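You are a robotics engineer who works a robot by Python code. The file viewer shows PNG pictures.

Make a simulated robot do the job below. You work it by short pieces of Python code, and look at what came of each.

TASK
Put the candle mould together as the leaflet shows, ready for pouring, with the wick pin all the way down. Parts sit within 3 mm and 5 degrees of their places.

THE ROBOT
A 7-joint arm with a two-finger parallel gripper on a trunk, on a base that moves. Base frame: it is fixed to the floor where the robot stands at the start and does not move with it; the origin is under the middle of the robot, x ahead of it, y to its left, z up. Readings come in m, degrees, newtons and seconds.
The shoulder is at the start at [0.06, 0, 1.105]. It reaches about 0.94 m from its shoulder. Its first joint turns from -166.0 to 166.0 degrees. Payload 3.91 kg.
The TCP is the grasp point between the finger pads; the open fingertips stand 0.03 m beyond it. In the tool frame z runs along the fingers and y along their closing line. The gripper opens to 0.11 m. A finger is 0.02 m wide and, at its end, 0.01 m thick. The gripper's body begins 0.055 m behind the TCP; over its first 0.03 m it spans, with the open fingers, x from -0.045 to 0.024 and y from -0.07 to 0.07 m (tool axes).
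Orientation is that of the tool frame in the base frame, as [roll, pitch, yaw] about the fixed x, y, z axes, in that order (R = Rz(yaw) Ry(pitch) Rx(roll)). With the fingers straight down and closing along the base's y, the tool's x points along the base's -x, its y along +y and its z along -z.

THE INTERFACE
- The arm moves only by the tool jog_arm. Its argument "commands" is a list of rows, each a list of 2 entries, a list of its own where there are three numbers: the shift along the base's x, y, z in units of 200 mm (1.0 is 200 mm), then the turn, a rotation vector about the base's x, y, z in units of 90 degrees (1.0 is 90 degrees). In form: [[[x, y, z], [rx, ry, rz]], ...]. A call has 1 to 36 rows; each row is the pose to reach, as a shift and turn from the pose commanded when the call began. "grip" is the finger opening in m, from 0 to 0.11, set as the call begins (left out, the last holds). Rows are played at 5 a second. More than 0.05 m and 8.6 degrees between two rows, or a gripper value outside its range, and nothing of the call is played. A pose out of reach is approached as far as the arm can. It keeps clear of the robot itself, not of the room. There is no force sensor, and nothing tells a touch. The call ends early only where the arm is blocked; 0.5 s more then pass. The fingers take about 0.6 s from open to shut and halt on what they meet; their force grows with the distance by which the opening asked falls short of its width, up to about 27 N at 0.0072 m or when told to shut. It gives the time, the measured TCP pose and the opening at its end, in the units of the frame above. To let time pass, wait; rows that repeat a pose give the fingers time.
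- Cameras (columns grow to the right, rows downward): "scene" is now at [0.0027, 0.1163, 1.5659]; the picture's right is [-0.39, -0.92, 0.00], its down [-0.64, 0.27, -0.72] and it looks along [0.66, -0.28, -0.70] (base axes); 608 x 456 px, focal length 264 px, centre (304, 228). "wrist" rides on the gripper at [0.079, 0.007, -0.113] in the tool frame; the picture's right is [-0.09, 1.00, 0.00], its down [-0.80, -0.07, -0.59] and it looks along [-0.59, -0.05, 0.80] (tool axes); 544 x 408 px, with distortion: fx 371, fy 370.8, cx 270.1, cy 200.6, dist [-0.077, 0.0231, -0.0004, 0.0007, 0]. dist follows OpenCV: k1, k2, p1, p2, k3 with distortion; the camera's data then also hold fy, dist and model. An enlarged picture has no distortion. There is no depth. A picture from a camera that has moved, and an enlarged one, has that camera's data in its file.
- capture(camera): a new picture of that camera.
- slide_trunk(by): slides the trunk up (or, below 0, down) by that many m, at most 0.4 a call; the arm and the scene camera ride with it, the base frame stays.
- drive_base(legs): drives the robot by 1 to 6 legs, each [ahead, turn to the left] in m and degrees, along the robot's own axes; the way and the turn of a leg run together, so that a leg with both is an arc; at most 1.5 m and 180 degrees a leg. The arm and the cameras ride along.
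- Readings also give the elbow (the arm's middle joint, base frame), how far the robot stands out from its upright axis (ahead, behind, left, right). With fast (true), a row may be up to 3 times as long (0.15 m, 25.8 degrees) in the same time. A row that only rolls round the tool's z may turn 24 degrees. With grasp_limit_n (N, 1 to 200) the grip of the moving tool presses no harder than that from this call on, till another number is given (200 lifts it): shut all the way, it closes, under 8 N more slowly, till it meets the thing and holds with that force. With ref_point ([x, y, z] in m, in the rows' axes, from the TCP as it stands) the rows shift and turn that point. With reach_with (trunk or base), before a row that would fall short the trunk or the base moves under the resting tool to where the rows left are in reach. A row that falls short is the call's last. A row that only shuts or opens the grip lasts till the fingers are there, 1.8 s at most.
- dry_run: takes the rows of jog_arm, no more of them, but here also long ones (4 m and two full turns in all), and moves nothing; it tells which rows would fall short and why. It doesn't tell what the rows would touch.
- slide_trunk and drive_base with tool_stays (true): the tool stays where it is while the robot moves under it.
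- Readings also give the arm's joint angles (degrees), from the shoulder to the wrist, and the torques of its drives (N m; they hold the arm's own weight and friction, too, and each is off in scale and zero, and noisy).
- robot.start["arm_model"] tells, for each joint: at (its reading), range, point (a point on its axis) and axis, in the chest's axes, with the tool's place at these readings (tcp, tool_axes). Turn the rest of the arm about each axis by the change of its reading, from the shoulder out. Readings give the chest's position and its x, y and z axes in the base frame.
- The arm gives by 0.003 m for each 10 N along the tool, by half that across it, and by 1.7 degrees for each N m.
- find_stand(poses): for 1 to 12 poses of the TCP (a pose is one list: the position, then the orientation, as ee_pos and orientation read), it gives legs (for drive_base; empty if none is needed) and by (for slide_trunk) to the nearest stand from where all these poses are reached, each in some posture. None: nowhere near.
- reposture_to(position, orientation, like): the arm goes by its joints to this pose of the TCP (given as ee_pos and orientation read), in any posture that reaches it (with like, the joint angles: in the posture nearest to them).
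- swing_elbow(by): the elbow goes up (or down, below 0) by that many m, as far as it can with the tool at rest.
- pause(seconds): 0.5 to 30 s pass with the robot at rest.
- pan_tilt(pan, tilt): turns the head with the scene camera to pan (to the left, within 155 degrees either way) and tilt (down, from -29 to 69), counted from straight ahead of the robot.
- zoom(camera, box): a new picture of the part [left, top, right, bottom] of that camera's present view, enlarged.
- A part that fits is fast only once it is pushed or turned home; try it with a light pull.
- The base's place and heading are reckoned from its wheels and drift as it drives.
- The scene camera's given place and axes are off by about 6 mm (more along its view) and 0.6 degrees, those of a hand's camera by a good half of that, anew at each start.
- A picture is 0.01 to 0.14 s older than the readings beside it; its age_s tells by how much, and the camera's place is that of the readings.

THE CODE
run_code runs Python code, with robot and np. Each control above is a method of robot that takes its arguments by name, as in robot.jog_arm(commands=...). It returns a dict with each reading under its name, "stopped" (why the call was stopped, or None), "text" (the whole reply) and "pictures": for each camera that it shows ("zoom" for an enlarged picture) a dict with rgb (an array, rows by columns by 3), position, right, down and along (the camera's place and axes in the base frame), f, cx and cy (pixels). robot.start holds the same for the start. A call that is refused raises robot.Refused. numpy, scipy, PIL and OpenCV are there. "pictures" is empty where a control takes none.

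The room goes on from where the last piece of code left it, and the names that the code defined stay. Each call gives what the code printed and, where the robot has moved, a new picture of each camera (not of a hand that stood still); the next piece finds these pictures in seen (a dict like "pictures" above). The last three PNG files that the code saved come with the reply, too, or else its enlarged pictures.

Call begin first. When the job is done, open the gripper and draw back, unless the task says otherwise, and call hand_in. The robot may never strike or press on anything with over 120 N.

Request:
begin()

```text
The code runs in /workdir/runs/start0.
time_s: 0.0
ee_pos: [0.2866, -0.2737, 1.1276]
orientation: [-180.0, 0.0, 180.0]
opening: 0.1102
joint angles: [-16.8, 0.1, -67.1, 121.7, 0.1, 58.3, -50.3]
joint torques: [-0.79, -3.44, -0.49, -6.34, -0.01, 0.1, 0.04]
elbow: [0.0848, -0.0323, 1.4854]
trunk travel left (down, up): [-0.55, 0.06]
robot x, y, heading: [-0.0001, 0.0001, -0.1]
stands out: [0.344, 0.25, 0.258, 0.344]
chest position: [-0.0007, 0.0002, 1.1045]
chest axes: [[1.0, 0.0, 0.0], [0.0, 1.0, 0.0], [0.0, 0.0, 1.0]]
head pan, tilt: [-23.0, 44.3]
at 0 s; pictures: scene, wrist
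```

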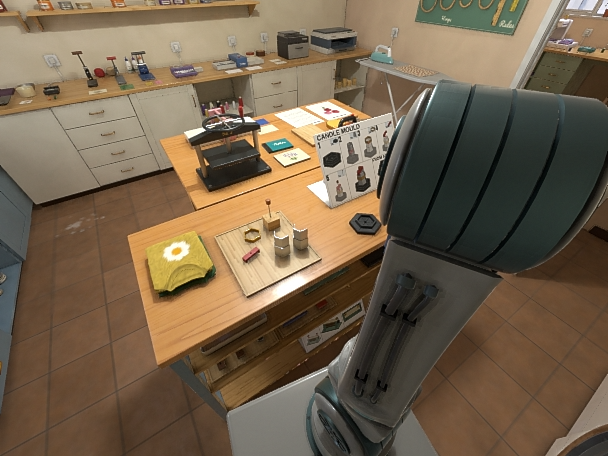

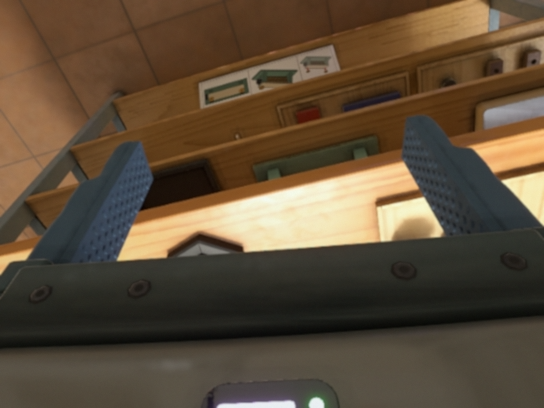

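```python
from PIL import Image
import cv2, json
print(robot.start.keys())
print(robot.start["arm_model"])
def save(p,name):
    Image.fromarray(np.asarray(p['rgb']).astype(np.uint8)).save(name)
r=robot.zoom(camera="scene",box=[305,110,405,210]); save(r['pictures']['zoom'],'a.png')
print({k:(v if k!='rgb' else v.shape) for k,v in r['pictures']['zoom'].items()})
r=robot.zoom(camera="scene",box=[210,190,330,300]); save(r['pictures']['zoom'],'b.png')
r=robot.zoom(camera="scene",box=[330,190,400,250]); save(r['pictures']['zoom'],'c.png')
print(r['text'])
```

```text
dict_keys(['stopped', 'text', 'time_s', 'ee_pos', 'orientation', 'opening', 'joint angles', 'joint torques', 'elbow', 'trunk travel left (down, up)', 'robot x, y, heading', 'stands out', 'chest position', 'chest axes', 'head pan, tilt', 'pictures', 'arm_model'])
{'at': [-16.83, 0.07, -67.12, 121.69, 0.05, 58.26, -50.27], 'range': [[-164.0, 164.0], [-84.0, 118.0], [-147.0, 147.0], [2.0, 147.0], [-164.0, 164.0], [-115.0, 115.0], [-172.0, 172.0]], 'point': [[0.06, 0.0, -0.16], [0.06, 0.0, 0.0], [0.0601, 0.0, 0.114], [0.0846, -0.0289, 0.38], [0.1581, -0.1176, 0.3533], [0.2874, -0.2734, 0.2282], [0.2874, -0.2734, 0.1582]], 'axis': [[0.0, 0.0, -1.0], [-0.2895, 0.9572, 0.0], [0.0012, 0.0004, 1.0], [0.7693, 0.6389, -0.0011], [0.543, -0.6548, -0.5257], [0.7696, 0.6385, -0.0004], [-0.0001, -0.0005, -1.0]], 'slides': [False, False, False, False, False, False, False], 'tcp': [0.2874, -0.2735, 0.0232], 'tool_axes': [[-1.0, 0.0009, 0.0001], [0.0009, 1.0, -0.0005], [-0.0001, -0.0005, -1.0]]}
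{'position': array([0.0027, 0.1163, 1.5659]), 'right': array([-0.3912, -0.9203,  0.    ]), 'down': array([-0.643 ,  0.2733, -0.7154]), 'along': array([ 0.6584, -0.2799, -0.6987]), 'f': 1204.2, 'cx': 71.4, 'cy': 538.1, 'age_s': 0.046, 'rgb': (456, 608, 3)}
7.60 times; it has an f, cx and cy of its own
at 0 s; pictures: a.png, b.png, c.png
```

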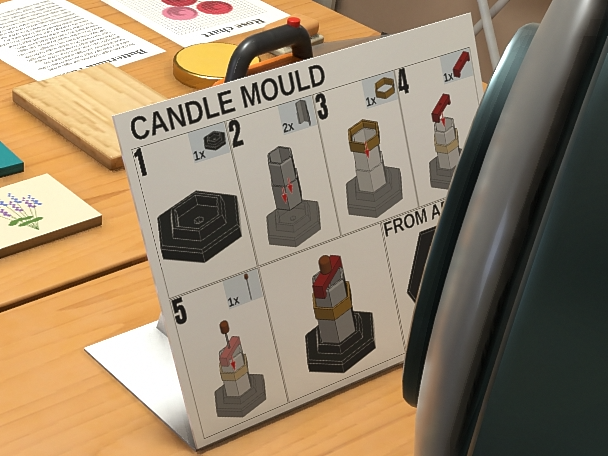

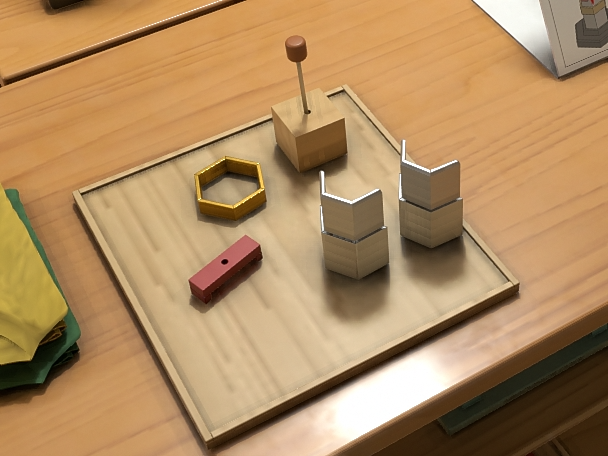

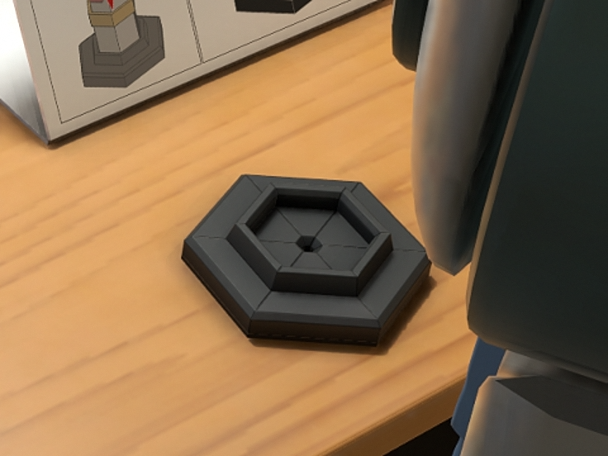

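```python
S0=robot.start['pictures']['scene']
def zoom(cam,box,name=None):
    r=robot.zoom(camera=cam,box=box); p=r['pictures']['zoom']
    if name: save(p,name)
    return p
z1=zoom("scene",[335,120,390,165],'a.png')
z2=zoom("scene",[325,158,385,203],'b.png')
z3=zoom("scene",[262,218,322,263],'c.png')
```

```text
at 0 s; pictures: a.png, b.png, c.png
```

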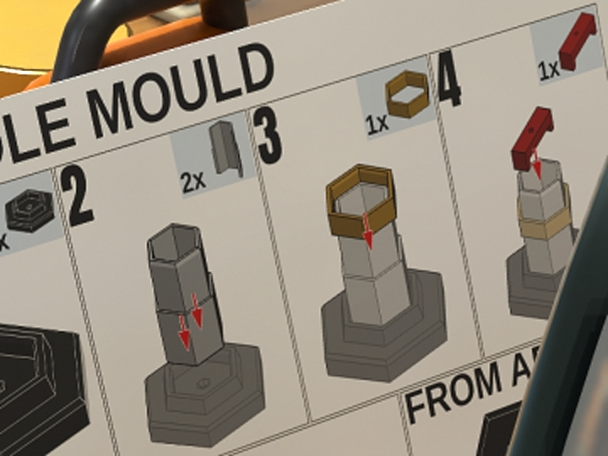

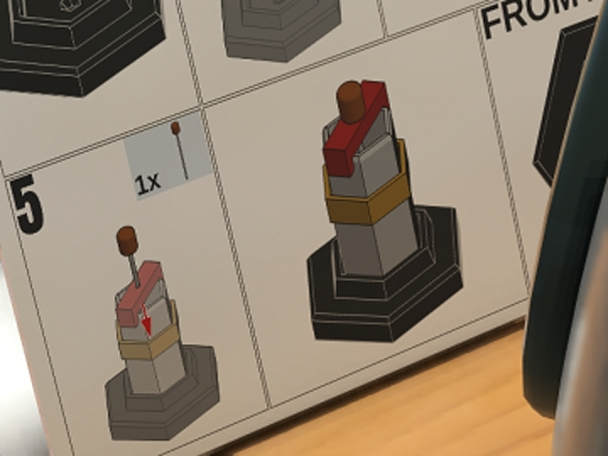

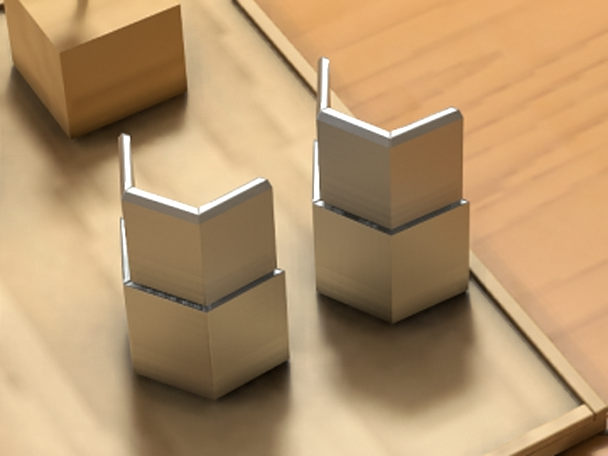

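```python
from scipy.spatial.transform import Rotation as Rot
from scipy.optimize import least_squares
W0=robot.start['pictures']['wrist']
print({k:(v if k!='rgb' else v.shape) for k,v in W0.items()})
def ray(p,u,v):
    if 'dist' in p and p['dist'] is not None:
        K=np.array([[p['f'],0,p['cx']],[0,p.get('fy',p['f']),p['cy']],[0,0,1.]])
        x,y=cv2.undistortPoints(np.array([[[u,v]]],float),K,np.array(p['dist'],float))[0,0]
    else:
        x=(u-p['cx'])/p['f']; y=(v-p['cy'])/p['f']
    d=np.array(p['along'])+x*np.array(p['right'])+y*np.array(p['down'])
    return np.array(p['position'],float),d/np.linalg.norm(d)
def onz(p,u,v,z):
    o,d=ray(p,u,v); return o+d*(z-o[2])/d[2]
def proj(p,P):
    P=np.atleast_2d(P)-np.array(p['position'])
    c=np.stack([P@np.array(p['right']),P@np.array(p['down']),P@np.array(p['along'])],1)
    if 'dist' in p and p['dist'] is not None:
        K=np.array([[p['f'],0,p['cx']],[0,p.get('fy',p['f']),p['cy']],[0,0,1.]])
        return cv2.projectPoints(c,np.zeros(3),np.zeros(3),K,np.array(p['dist'],float))[0][:,0]
    return np.stack([p['cx']+p['f']*c[:,0]/c[:,2],p['cy']+p['f']*c[:,1]/c[:,2]],1)
def tri(obs):
    A=np.zeros((3,3));b=np.zeros(3)
    for p,u,v in obs:
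        o,d=ray(p,u,v);M=np.eye(3)-np.outer(d,d);A+=M;b+=M@o
    X=np.linalg.solve(A,b)
    return X,[np.round(proj(p,X)[0]-[u,v],1) for p,u,v in obs]
print(tri([(S0,321,259),(W0,378,200)]))
for z in (0.8,0.85):
  for n,(u,v) in dict(base=(365,223),sh1=(282,255),sh2=(300,248),ring=(252,236),bar=(251,255),block=(271,226),tc=(321,259),tl=(160,365),lf=(331,208)).items(): print(z,n,onz(S0,u,v,z).round(3))
```

```text
{'position': array([ 0.2083, -0.2658,  1.2425]), 'right': array([ 0.0902,  0.9959, -0.0026]), 'down': array([ 0.8012, -0.0709,  0.5943]), 'along': array([ 0.5917, -0.0557, -0.8042]), 'f': 371.0, 'cx': 270.1, 'cy': 200.6, 'fy': 370.8, 'dist': array([-0.077 ,  0.0231, -0.0004,  0.0007,  0.    ]), 'model': 'radial', 'age_s': 0.049, 'rgb': (408, 544, 3)}
(array([ 0.49657381, -0.15638729,  0.86927069]), [array([0.2, 0.6]), array([0. , 1.7])])
0.8 base [ 0.651 -0.44   0.8  ]
0.8 sh1 [ 0.623 -0.058  0.8  ]
0.8 sh2 [ 0.629 -0.133  0.8  ]
0.8 ring [0.764 0.02  0.8  ]
0.8 bar [0.669 0.05  0.8  ]
0.8 block [ 0.789 -0.068  0.8  ]
0.8 tc [ 0.548 -0.184  0.8  ]
0.8 tl [0.388 0.377 0.8  ]
0.8 lf [ 0.795 -0.353  0.8  ]
0.85 base [ 0.609 -0.404  0.85 ]
0.85 sh1 [ 0.583 -0.046  0.85 ]
0.85 sh2 [ 0.588 -0.117  0.85 ]
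0.85 ring [0.714 0.026 0.85 ]
0.85 bar [0.625 0.054 0.85 ]
0.85 block [ 0.738 -0.056  0.85 ]
0.85 tc [ 0.513 -0.165  0.85 ]
0.85 tl [0.363 0.36  0.85 ]
0.85 lf [ 0.744 -0.322  0.85 ]
at 0 s; pictures: none, as the robot has not moved
```

```python
def Rof(rpy): return Rot.from_euler('xyz',rpy,degrees=True)
class St: pass
st=St(); st.p=np.array(robot.start['ee_pos'],float); st.R=Rof(robot.start['orientation']); st.last=robot.start
def Rdown(yaw,tilt=0):
    # yaw=0: as at start (camera on robot side, closing along y). tilt>0: fingers lean forward (away from camera side)
    return Rot.from_euler('z',yaw,degrees=True)*Rot.from_euler('y',-tilt,degrees=True)*Rof([180,0,180])
def rows_to(wps,step=0.03,ang=7.0):
    rows=[];p0,R0=st.p,st.R
    for p1,R1 in wps:
        p1=np.array(p1,float)
        dR=(R1*R0.inv()).as_rotvec()
        n=max(1,int(np.ceil(max(np.linalg.norm(p1-p0)/step,np.degrees(np.linalg.norm(dR))/ang)-1e-9)))
        for i in range(1,n+1):
            p=p0+(p1-p0)*i/n; R=Rot.from_rotvec(dR*i/n)*R0
            rows.append((p,R))
        p0,R0=p1,R1
    return rows
def enc(rows):
    return [[((p-st.p)/0.2).tolist(),(np.degrees((R*st.R.inv()).as_rotvec())/90).tolist()] for p,R in rows]
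def rep(r):
    e=np.array(r['ee_pos'])-st.p
    a=np.degrees((Rof(r['orientation'])*st.R.inv()).as_rotvec())
    print('t',r['time_s'],'pos',r['ee_pos'],'err mm',(e*1000).round(1),'rot err',a.round(2),'open',r['opening'],'stop',r['stopped'])
def move(p=None,R=None,grip=None,step=0.03,ang=7.0,hold=0,wps=None,quiet=False,**kw):
    if wps is None: wps=[(st.p if p is None else p, st.R if R is None else R)]
    rows=rows_to(wps,step,ang); rows+= [rows[-1]]*hold
    while rows:
        ch,rows=rows[:36],rows[36:]
        a=dict(commands=enc(ch)); a.update(kw)
        if grip is not None: a['grip']=grip
        r=robot.jog_arm(**a); st.last=r
        st.p,st.R=ch[-1]
        if r['stopped']:
            print(r['text']); rep(r)
            st.p=np.array(r['ee_pos']); st.R=Rof(r['orientation']); return r
    if not quiet: rep(r)
    return r
def dry(wps):
    r=robot.dry_run(commands=enc([(np.array(p,float),R) for p,R in wps])); print(r['text']); return r
def cap(cam,name=None):
    p=robot.capture(camera=cam)['pictures'][cam]
    if name: save(p,name)
    return p
dry([([0.5,-0.35,1.10],Rdown(0)),([0.6,-0.39,1.05],Rdown(-20)),([0.73,-0.05,1.1],Rdown(0))])
r=move([0.50,-0.35,1.10],Rdown(-10))
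print(r['text'])
```

```text
every row is in reach
t 2.2 pos [0.5006, -0.3489, 1.1005] err mm [0.6 1.1 0.5] rot err [ 0.12  0.08 -0.  ] open 0.1102 stop None
time_s: 2.2
ee_pos: [0.5006, -0.3489, 1.1005]
orientation: [179.9, -0.1, 170.0]
opening: 0.1102
joint angles: [6.5, 40.4, -51.9, 82.6, 32.3, 72.8, -51.3]
joint torques: [-1.04, -16.62, -4.05, -5.8, 0.09, 0.14, -0.01]
elbow: [0.3171, -0.0597, 1.3814]
joints allow a turn about the tool's z of: [240.0, -140.0]
trunk travel left (down, up): [-0.55, 0.06]
robot x, y, heading: [-0.0001, 0.0001, -0.1]
stands out: [0.554, 0.25, 0.258, 0.422]
chest position: [-0.0009, 0.0002, 1.1048]
chest axes: [[1.0, 0.0, 0.0002], [0.0, 1.0, 0.0], [-0.0002, 0.0, 1.0]]
head pan, tilt: [-23.0, 44.3]
at 2 s; pictures: scene, wrist
```

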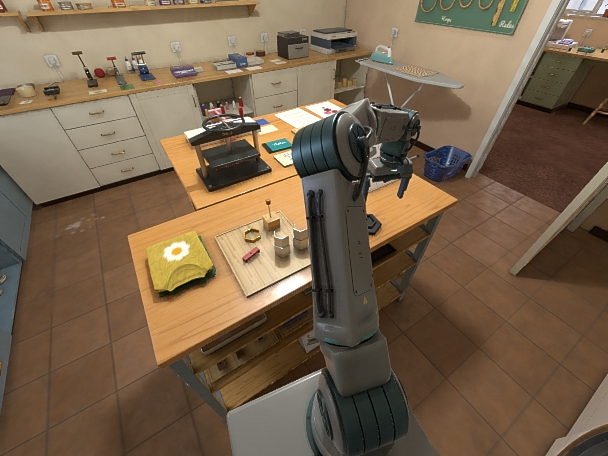

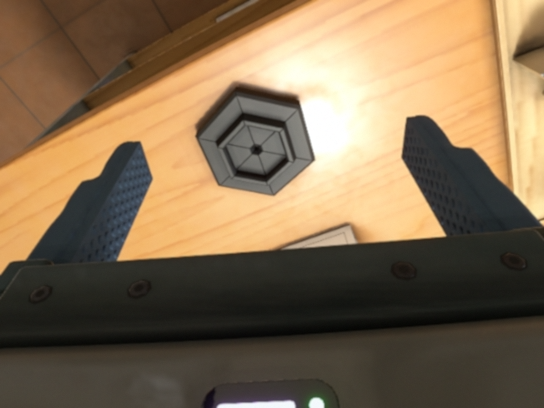

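```python
W1=seen['wrist']
zb1=zoom('wrist',[185,80,325,200],'c.png')
r=move([0.53,-0.37,1.08],Rdown(-22,45))
W2=cap('wrist')
save(dict(rgb=W2['rgb'][::-1,::-1]),'a.png')
```

```text
t 4.2 pos [0.5294, -0.3695, 1.081] err mm [-0.6  0.5  1. ] rot err [ 0.03 -0.12 -0.03] open 0.1102 stop None
at 4 s; pictures: scene, wrist, c.png, a.png
```

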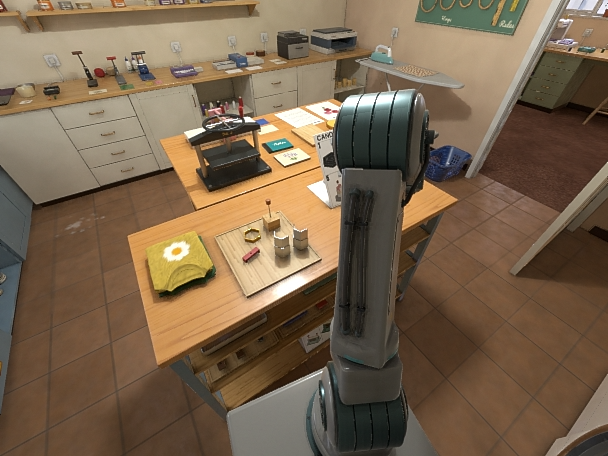

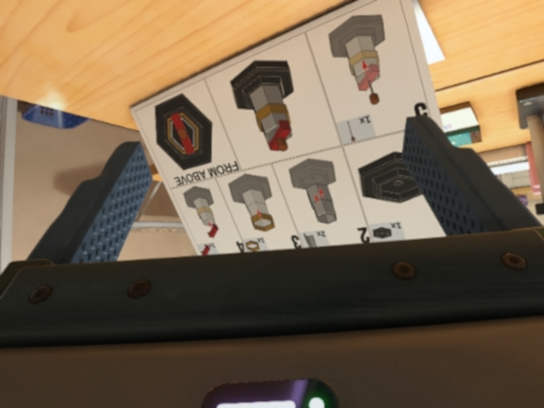

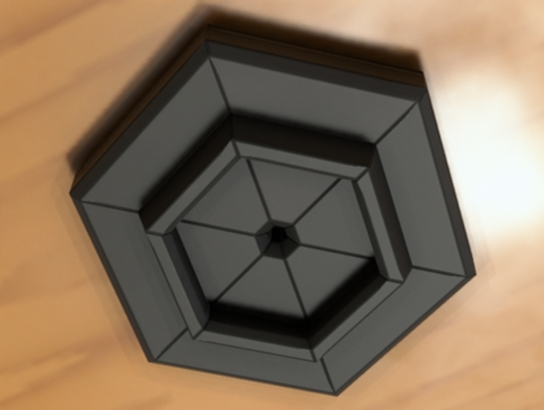

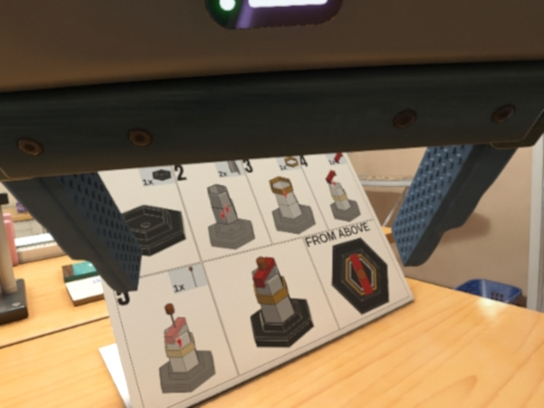

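```python
def zf(box,name,rot=True):
    p=zoom('wrist',box); 
    im=p['rgb'][::-1,::-1] if rot else p['rgb']
    Image.fromarray(np.ascontiguousarray(im)).resize((im.shape[1]*3//2,im.shape[0]*3//2),Image.LANCZOS).save(name); return p
a=zf([125,85,250,179],'a.png')
b=zf([200,55,330,155],'b.png')
c=zf([180,150,345,260],'c.png')
```

```text
at 4 s; pictures: a.png, b.png, c.png
```

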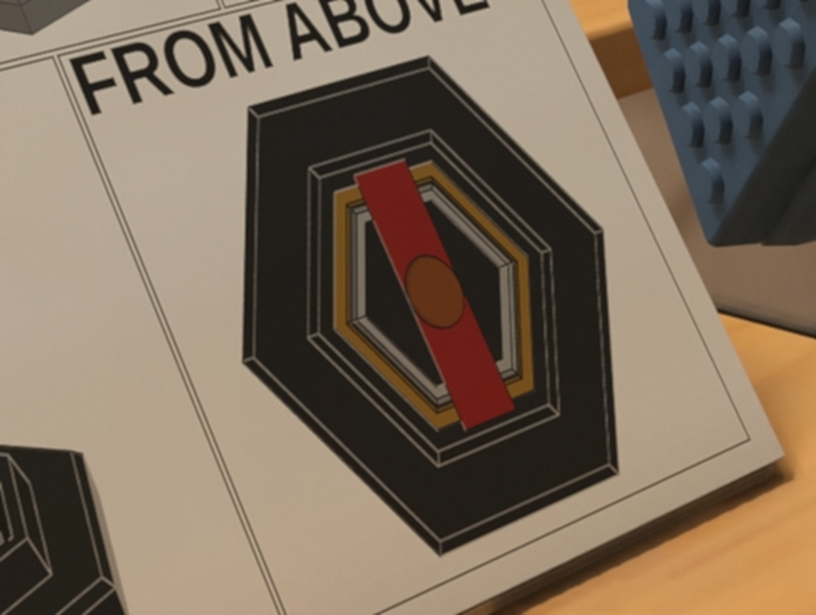

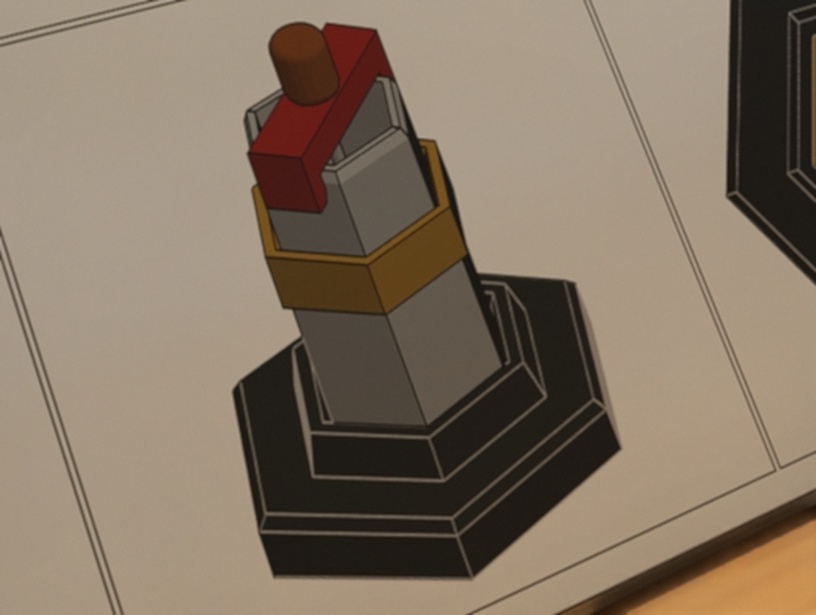

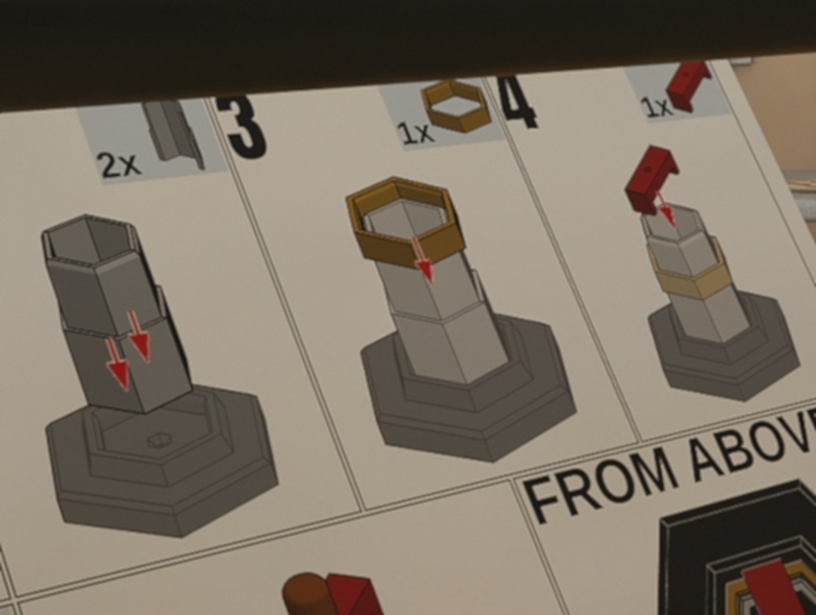

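```python
a=zf([150,100,220,160],'a.png')
b=zf([250,95,310,155],'b.png')
c=zf([285,160,345,225],'c.png')
```

```text
at 4 s; pictures: a.png, b.png, c.png
```

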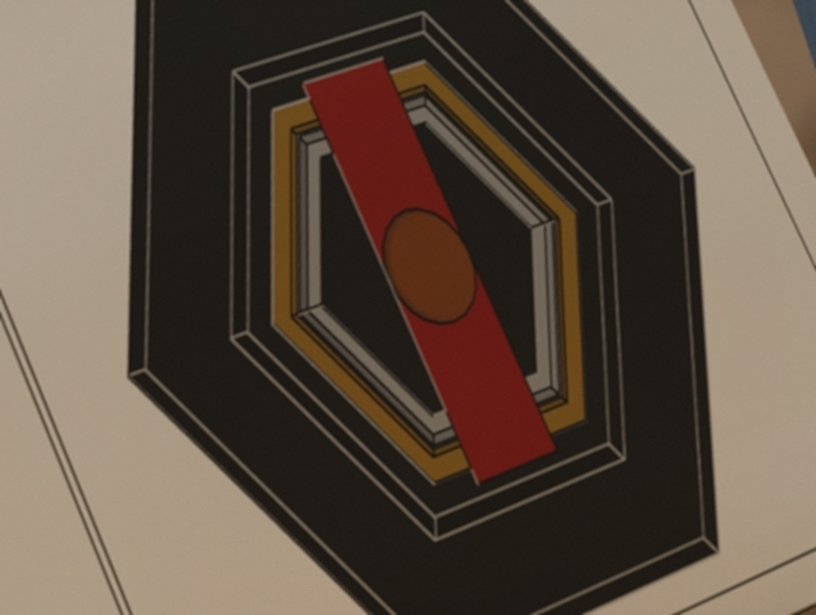

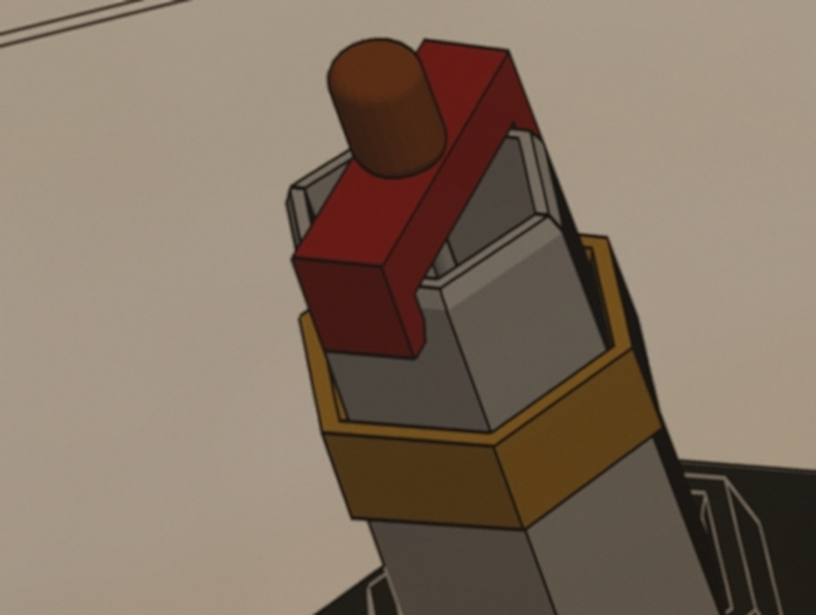

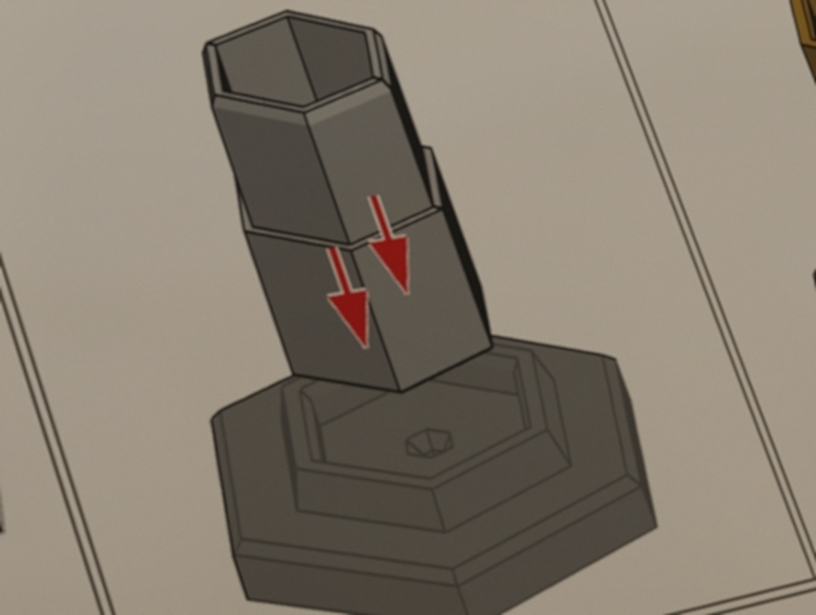

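```python
print(tri([(S0,365.2,221.7),(zb1,277,237)]))
print('leaflet',tri([(z if False else S0,331,209),(W2,411,-10)]), onz(W2,131,107,0.86))
print(onz(S0,331,209,0.86), onz(W2,131,107,0.86))
for u,v in [(156,368),(128,235),(458,200),(321,281)]: print(onz(S0,u,v,0.86))
def look_pose(P,yaw,dist,tilt=0,uv=(270,120)):
    # tool pose s.t. P appears at pixel uv at the distance dist
    R=Rdown(yaw,tilt)
    camp=np.array([0.079,0.007,-0.113]); al=np.array([-0.59,-0.05,0.80]); ri=np.array([-0.09,1.0,0]); dn=np.array([-0.80,-0.07,-0.59])
    d=al+ri*(uv[0]-270)/371+dn*(uv[1]-200)/371; d/=np.linalg.norm(d)
    return np.array(P)-R.apply(camp+d*dist),R
def zoom_at(cam,P,half,full=None,name=None):
    full=full or cap(cam)
    u,v=proj(full,P)[0]; H,Wd=full['rgb'].shape[:2]
    d=np.dot(np.array(P)-full['position'],full['along'])
    h=half*full['f']/d; w=h*Wd/H
    l=np.clip(u-w,0,Wd-2*w); t=np.clip(v-h,0,H-2*h)
    return zoom(cam,[float(l),float(t),float(l+2*w),float(t+2*h)],name)
for yaw in (-80,-20,45): print(look_pose([0.595,-0.39,0.875],yaw,0.22)[0])
```

```text
(array([ 0.59853647, -0.39228884,  0.87150983]), [array([-0.4, -0.3]), array([-3.9, -4.1])])
leaflet (array([ 0.71833402, -0.30778346,  0.87859038]), [array([ 0.2, -1.8]), array([ 1.7, -9.5])]) [ 0.81184964 -0.73312445  0.86      ]
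[ 0.72761284 -0.31302957  0.86      ] [ 0.81184964 -0.73312445  0.86      ]
[0.3542111  0.36561121 0.86      ]
[0.88997463 0.45136204 0.86      ]
[ 0.56761853 -0.84194891  0.86      ]
[ 0.42525091 -0.12196448  0.86      ]
[ 0.59358188 -0.37880548  0.96248501]
[ 0.5845962  -0.38563087  0.96248501]
[ 0.58664339 -0.39758257  0.96248501]
at 4 s; pictures: none, as the robot has not moved
```

```python
B0=np.array([0.598,-0.392,0.873])
views={}
def snap(key,P,half,name=None):
    full=cap('wrist'); r=robot.pause(seconds=0.5); 
    z=zoom_at('wrist',P,half,full,name)
    views[key]=dict(full=full,z=z,p=np.array(r['ee_pos']),R=Rof(r['orientation']),cp=st.p.copy(),cR=st.R)
    return z
move([0.55,-0.38,1.06],Rdown(-20))
for i,yaw in enumerate((-90,-20,55)):
    p,R=look_pose(B0,yaw,0.22,uv=(270,130))
    move(p,R)
    snap('b%d'%i,B0,0.055,'abc'[i]+'.png')
    print(st.last['joint angles'])
```

```text
t 6.1 pos [0.5522, -0.3797, 1.0622] err mm [2.2 0.3 2.2] rot err [ 0.13  0.06 -0.1 ] open 0.1102 stop None
t 8.7 pos [0.6006, -0.374, 0.9583] err mm [1.6 1.6 0.2] rot err [0.1 0.  0.1] open 0.1102 stop None
[9.7, 66.2, -56.3, 63.8, 52.5, 73.9, 29.2]
t 11.6 pos [0.5828, -0.386, 0.9573] err mm [-0.1 -0.6 -0.8] rot err [0.03 0.09 0.2 ] open 0.1102 stop None
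[14.7, 60.8, -44.5, 66.3, 41.4, 68.2, -38.6]
t 14.7 pos [0.5892, -0.4049, 0.9579] err mm [ 1.4 -0.  -0.2] rot err [ 0.17  0.25 -0.2 ] open 0.1102 stop None
[22.9, 59.6, -31.2, 60.4, 29.1, 67.2, -107.1]
at 15 s; pictures: scene, wrist, a.png, b.png, c.png
```

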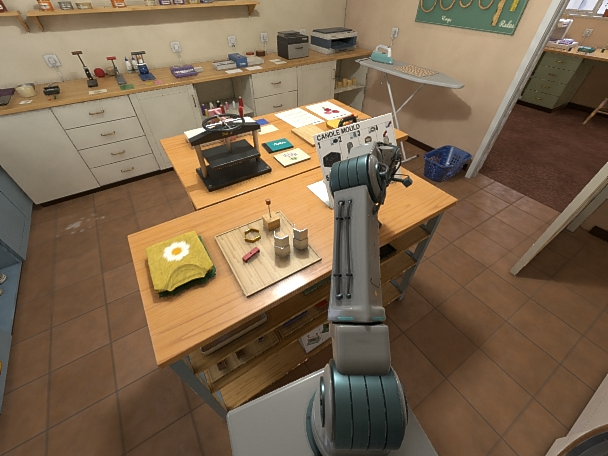

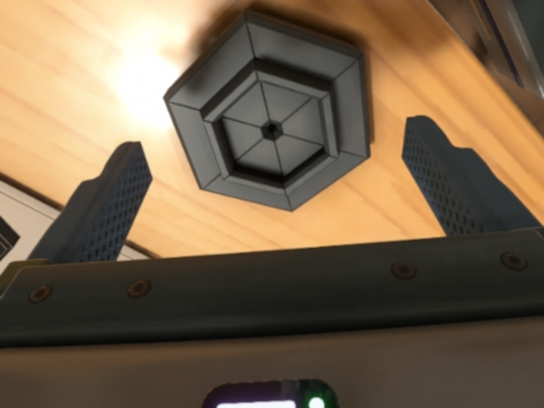

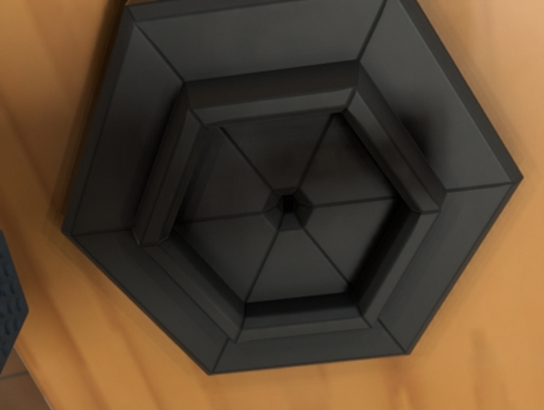

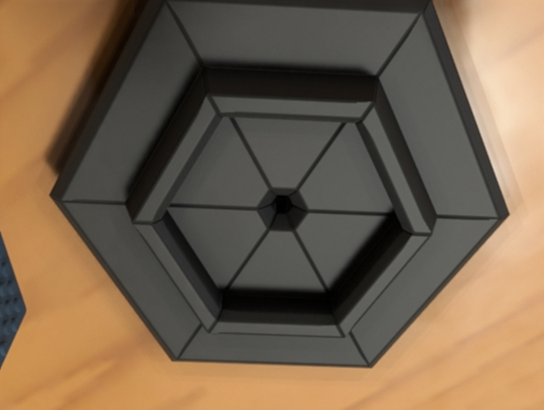

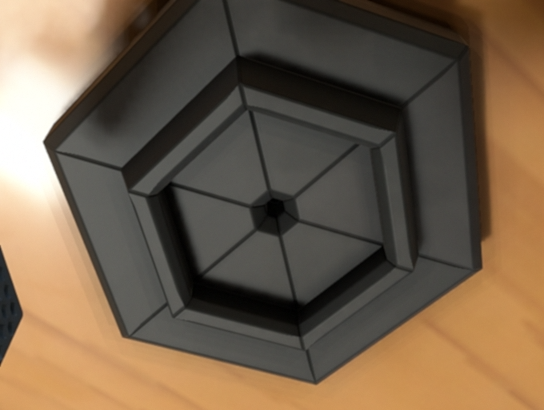

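```python
def show(p,name,s=2,gamma=1.0,lines=None,pts=None,crop=None,gain=1.0):
    im=np.asarray(p['rgb']).astype(np.float32)/255
    im=np.clip(im*gain,0,1)**gamma
    im=cv2.resize((im*255).astype(np.uint8),None,fx=s,fy=s,interpolation=cv2.INTER_CUBIC)
    f=lambda q:tuple(int(round(((x+0.5)*s-0.5)*16)) for x in q)
    for L in (lines or []):
        P,col=L if isinstance(L,tuple) else (L,(0,255,0))
        uv=proj(p,np.array(P))
        for a,b in zip(uv[:-1],uv[1:]): cv2.line(im,f(a),f(b),col,1,cv2.LINE_AA,4)
    for P in (pts if pts is not None else []):
        cv2.circle(im,f(proj(p,P)[0]),3*16,(255,0,0),1,cv2.LINE_AA,4)
    if crop: im=im[crop[1]*s:crop[3]*s,crop[0]*s:crop[2]*s]
    Image.fromarray(im).save(name)
for i in range(3):
    show(views['b%d'%i]['z'],'abc'[i]+'.png',2,0.6,gain=1.5)
    print({k:(v if k!='rgb' else v.shape) for k,v in views['b%d'%i]['z'].items()})
    v=views['b%d'%i]; print(v['R'].inv().apply(v['full']['position']-v['p']), [v['R'].inv().apply(v['full'][k]).round(4) for k in ('right','down','along')])
```

```text
{'position': array([ 0.6071, -0.2964,  1.0709]), 'right': array([ 0.996 , -0.0897,  0.0013]), 'down': array([-0.0729, -0.8012,  0.5939]), 'along': array([-0.0523, -0.5916, -0.8045]), 'f': 786.3, 'cx': 279.7, 'cy': 356.6, 'age_s': 0.048, 'rgb': (410, 544, 3)}
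[ 0.07769798  0.00780213 -0.11337835] [array([-0.0872,  0.9962, -0.0026]), array([-0.8006, -0.0715, -0.595 ]), array([-0.593 , -0.0498,  0.8038])]
{'position': array([ 0.5124, -0.3521,  1.0701]), 'right': array([0.4263, 0.9046, 0.0037]), 'down': array([ 0.7275, -0.3452,  0.5929]), 'along': array([ 0.5376, -0.2501, -0.8053]), 'f': 778.5, 'cx': 274.8, 'cy': 356.1, 'age_s': 0.024, 'rgb': (410, 544, 3)}
[ 0.07805667  0.00876825 -0.11253402] [array([-0.0884,  0.9961,  0.    ]), array([-0.8007, -0.0711, -0.5949]), array([-0.5925, -0.0526,  0.8039])]
{'position': array([ 0.5372, -0.4662,  1.0705]), 'right': array([-0.7613,  0.6485,  0.0031]), 'down': array([0.5212, 0.609 , 0.5979]), 'along': array([ 0.3858,  0.4568, -0.8016]), 'f': 775.7, 'cx': 270.5, 'cy': 360.0, 'age_s': 0.033, 'rgb': (410, 544, 3)}
[ 0.07756149  0.00719194 -0.111747  ] [array([-8.460e-02,  9.964e-01, -8.000e-04]), array([-0.8003, -0.0685, -0.5956]), array([-0.5935, -0.0497,  0.8033])]
at 15 s; pictures: a.png, b.png, c.png
```

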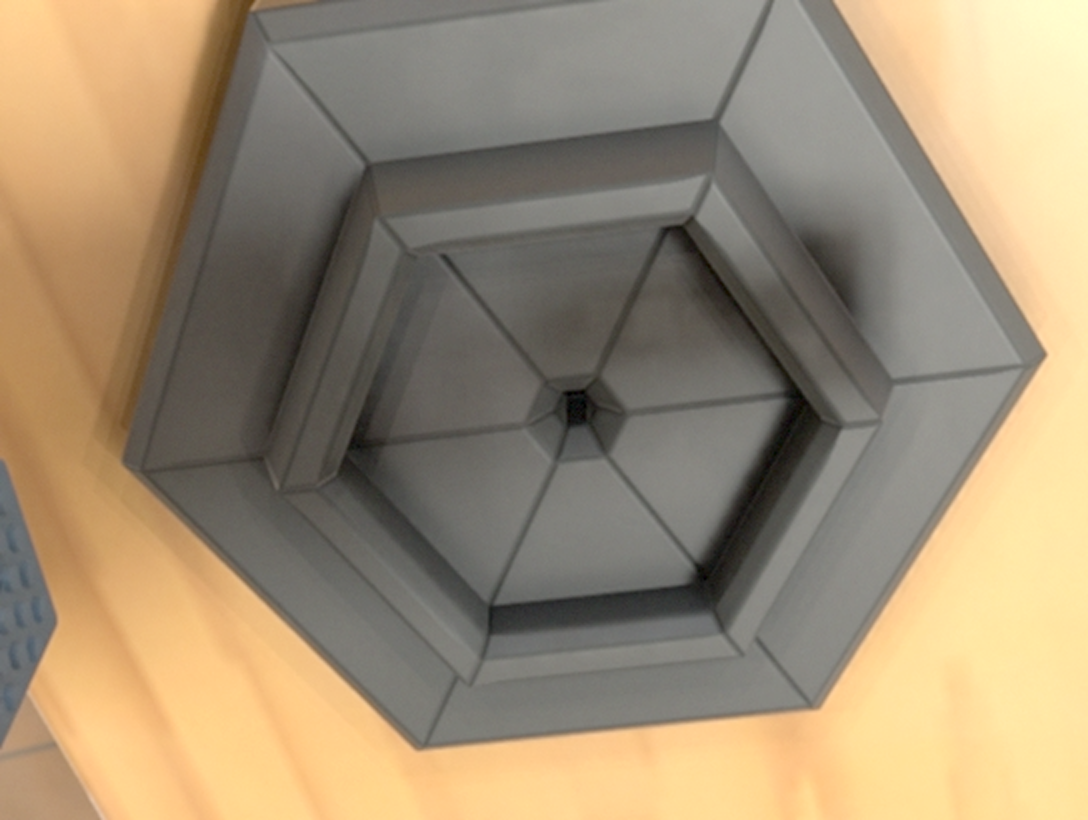

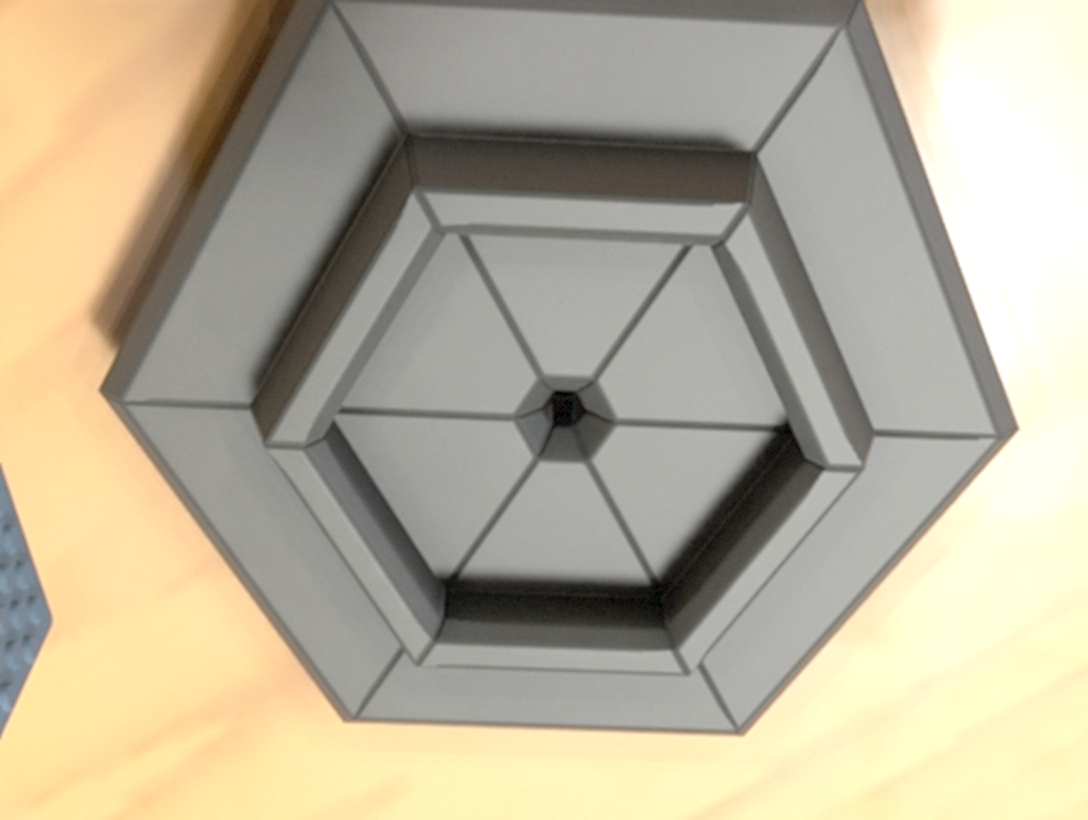

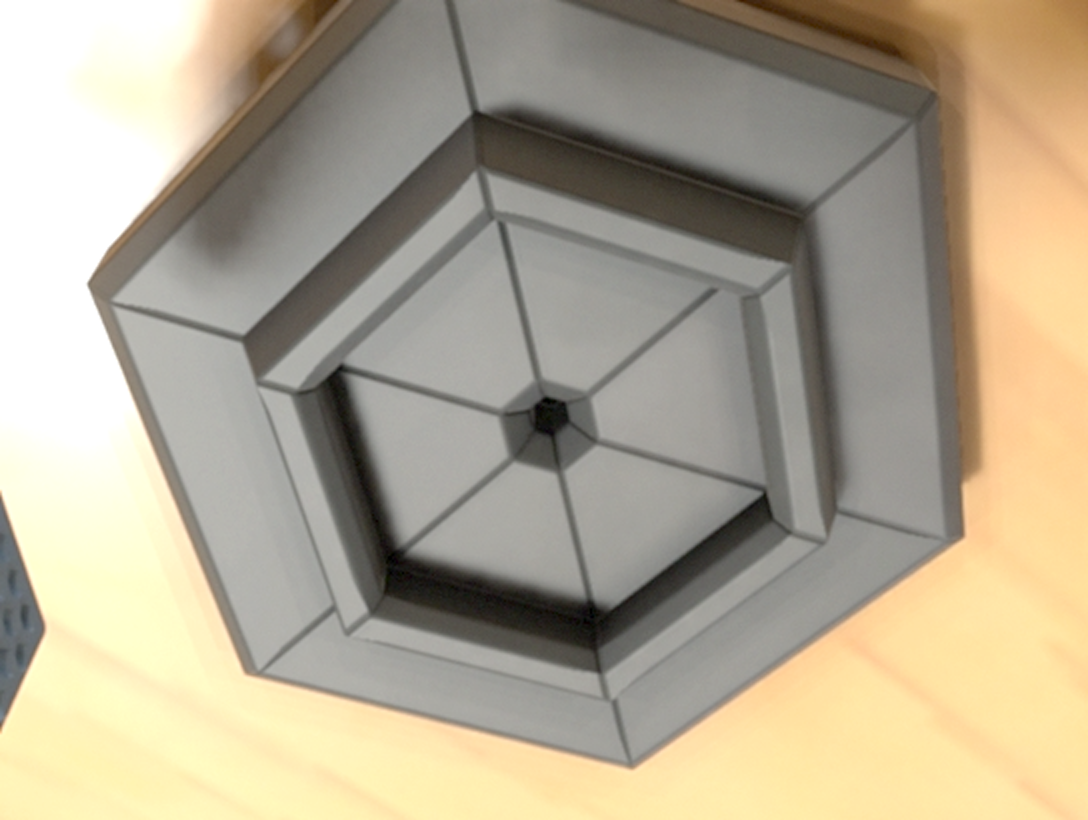

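```python
def camR(p): 
    M=np.stack([p['right'],p['down'],p['along']],1); return Rot.from_matrix(M)
for k,v in views.items():
    print(k,(v['cR'].inv().apply(v['full']['position']-v['cp'])*1000).round(2), np.degrees((v['cR'].inv()*camR(v['full'])).as_rotvec()).round(2))
obsB={'b0':dict(RTO=[(381,219),(711,176),(879,424),(744,655),(471,685),(281,490)],RTI=[(412,249),(692,216),(838,425),(724,633),(483,659),(316,488)],RB=[(368,165),(718,121),(891,381),(266,459)],PT=[(272,44),(1024,366),(812,704),(423,745),(143,471)],HC=[(547,380),(599,376),(625,413),(607,455),(558,459),(527,425)],FL=[(702,580),(492,607)],PO=[(252,14),(1046,353),(124,463)]),
'b1':dict(RTO=[(417,191),(748,204),(864,467),(690,673),(420,665),(268,445)],RTI=[(441,228),(722,238),(823,466),(675,649),(436,643),(305,446)],RB=[(410,137),(756,153),(873,434),(254,408)],PT=[(331,3),(848,26),(997,436),(739,731),(351,718),(124,402)],HC=[(544,377),(595,378),(615,422),(591,461),(540,459),(515,416)],FL=[(447,590),(660,595)],PO=[(101,390),(1018,429)]),
'b2':dict(RTO=[(481,167),(792,264),(826,541),(611,699),(347,634),(259,385)],RTI=[(491,212),(759,295),(790,534),(603,674),(370,613),(298,393)],RB=[(476,113),(805,214),(245,338)],PT=[(917,117),(948,539),(632,764),(258,672),(112,302)],HC=[(543,381),(591,396),(597,442),(557,472),(513,458),(501,414)],FL=[(390,563),(595,617),(765,492)],PO=[(89,286),(936,93)])}
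def corr(p,he,dv=None):
    q=dict(p); R=camR(p)
    d=np.array(he,float).copy()
    if dv is not None: d=d+dv
    q['position']=np.array(p['position'])+R.apply(d[:3])
    M=(R*Rot.from_rotvec(d[3:])).as_matrix()
    q['right'],q['down'],q['along']=M[:,0],M[:,1],M[:,2]
    return q
def hexv(c,ap,z,th):
    a=np.radians(th+60*np.arange(6)); r=ap/np.cos(np.pi/6)
    return np.stack([c[0]+r*np.cos(a),c[1]+r*np.sin(a),np.full(6,z)],1)
names=['RTO','RTI','RB','PT','HC','FL','PO']
init=dict(RTO=(.03,.885),RTI=(.026,.885),RB=(.033,.875),PT=(.047,.875),HC=(.005,.873),FL=(.023,.873),PO=(.05,.872))
def s2(u,s=2): return (np.array(u,float)+0.5)/s-0.5
print(onz(views['b1']['z'],*s2((997,436)),0.875)-onz(views['b1']['z'],*s2((124,402)),0.875))
def resB(x,he,dvs):
    c=x[:2];th=x[2];out=[]
    for vk,o in obsB.items():
        q=corr(views[vk]['z'],he,dvs[vk])
        for i,n in enumerate(names):
            uv=proj(q,hexv(c,x[3+2*i],x[4+2*i],th))
            for u in o[n]:
                d=uv-s2(u); out+=list(d[np.argmin((d**2).sum(1))]/0.8)
    return out
def f(x):
    he=x[17:23]; dvs={k:x[23+6*i:29+6*i] for i,k in enumerate(obsB)}
    out=resB(x,he,dvs)
    out+=list(he/np.array([.002]*3+[.004]*3))
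    for k in dvs: out+=list(dvs[k]/np.array([.0004]*3+[.001]*3))
    out+=[(x[12]-x[14])/1e-4,(x[8]-x[10])/1e-4]
    return np.array(out)
x0=np.r_[0.598,-0.392,8,np.ravel([init[n] for n in names]),np.zeros(24)]
sol=least_squares(f,x0,x_scale=np.r_[.001,.001,1,[.001]*38]); x=sol.x; xB=x.copy()
print('rms',np.sqrt(np.mean(sol.fun**2)),x[:3]); 
for i,n in enumerate(names): print(n,(x[3+2*i:5+2*i]*1000).round(2))
print((x[17:].reshape(-1,6)*1000).round(2))
print((np.sqrt(np.diag(np.linalg.inv(sol.jac.T@sol.jac)))[:23]*1000).round(2))
```

```text
b0 [  78.78    9.2  -113.63] [-27.61 -30.06  91.47]
b1 [  77.73    7.41 -111.93] [-27.69 -29.95  91.6 ]
b2 [  77.79    6.28 -111.53] [-27.98 -30.24  91.73]
[0.05563629 0.10567854 0.        ]
rms 0.9862330040230496 [ 0.5996746  -0.39214309  1.8624462 ]
RTO [ 34.84 880.87]
RTI [ 30.36 881.  ]
RB [ 37.96 869.57]
PT [ 53.49 869.53]
HC [  6.14 869.59]
FL [ 28.21 869.69]
PO [ 56.63 866.39]
[[-3.28  0.21  0.15  5.28  6.44  6.32]
 [ 0.12 -0.26  0.09  0.62  0.71 -0.16]
 [-0.36  0.45 -0.59 -0.44  0.01 -0.17]
 [ 0.11 -0.18  0.5   0.15 -0.31  0.73]]
[3.1000e-01 3.1000e-01 2.3141e+02 7.4000e-01 4.5700e+00 6.5000e-01
 4.5600e+00 8.1000e-01 4.7900e+00 1.1500e+00 4.7900e+00 1.4000e-01
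 4.7900e+00 6.1000e-01 4.7900e+00 1.2200e+00 4.8500e+00 5.6000e-01
 2.0000e+00 2.0000e+00 2.0400e+00 2.6600e+00 3.3400e+00]
at 15 s; pictures: none, as the robot has not moved
```

```python
views['b3']=dict(z=zb1)
show(zb1,'a.png',2,0.6,gain=1.5)
move([0.55,-0.38,1.02],Rdown(0))
p,R=look_pose(B0,0,0.26,tilt=22,uv=(270,140)); print(p)
move(p,R); z=snap('b4',B0,0.06); show(z,'b.png',2,0.6,gain=1.5)
p,R=look_pose(B0,0,0.27,tilt=-5,uv=(400,75)); print(p)
move(p,R); z=snap('b5',B0,0.06); show(z,'c.png',2,0.6,gain=1.5)
```

```text
t 17.3 pos [0.5499, -0.3799, 1.0208] err mm [-0.1  0.1  0.8] rot err [ 0.1 -0.1 -0.3] open 0.1102 stop None
[ 0.51683878 -0.38902014  0.96751025]
t 18.5 pos [0.5162, -0.3888, 0.9685] err mm [-0.6  0.2  1. ] rot err [-0.19  0.   -0.17] open 0.1102 stop None
[ 0.60258295 -0.47798967  1.00360524]
t 20.7 pos [0.5988, -0.4728, 1.0011] err mm [-3.8  5.2 -2.5] rot err [ 0.2  -1.3  -0.32] open 0.1102 stop None
at 21 s; pictures: scene, wrist, a.png, b.png, c.png
```

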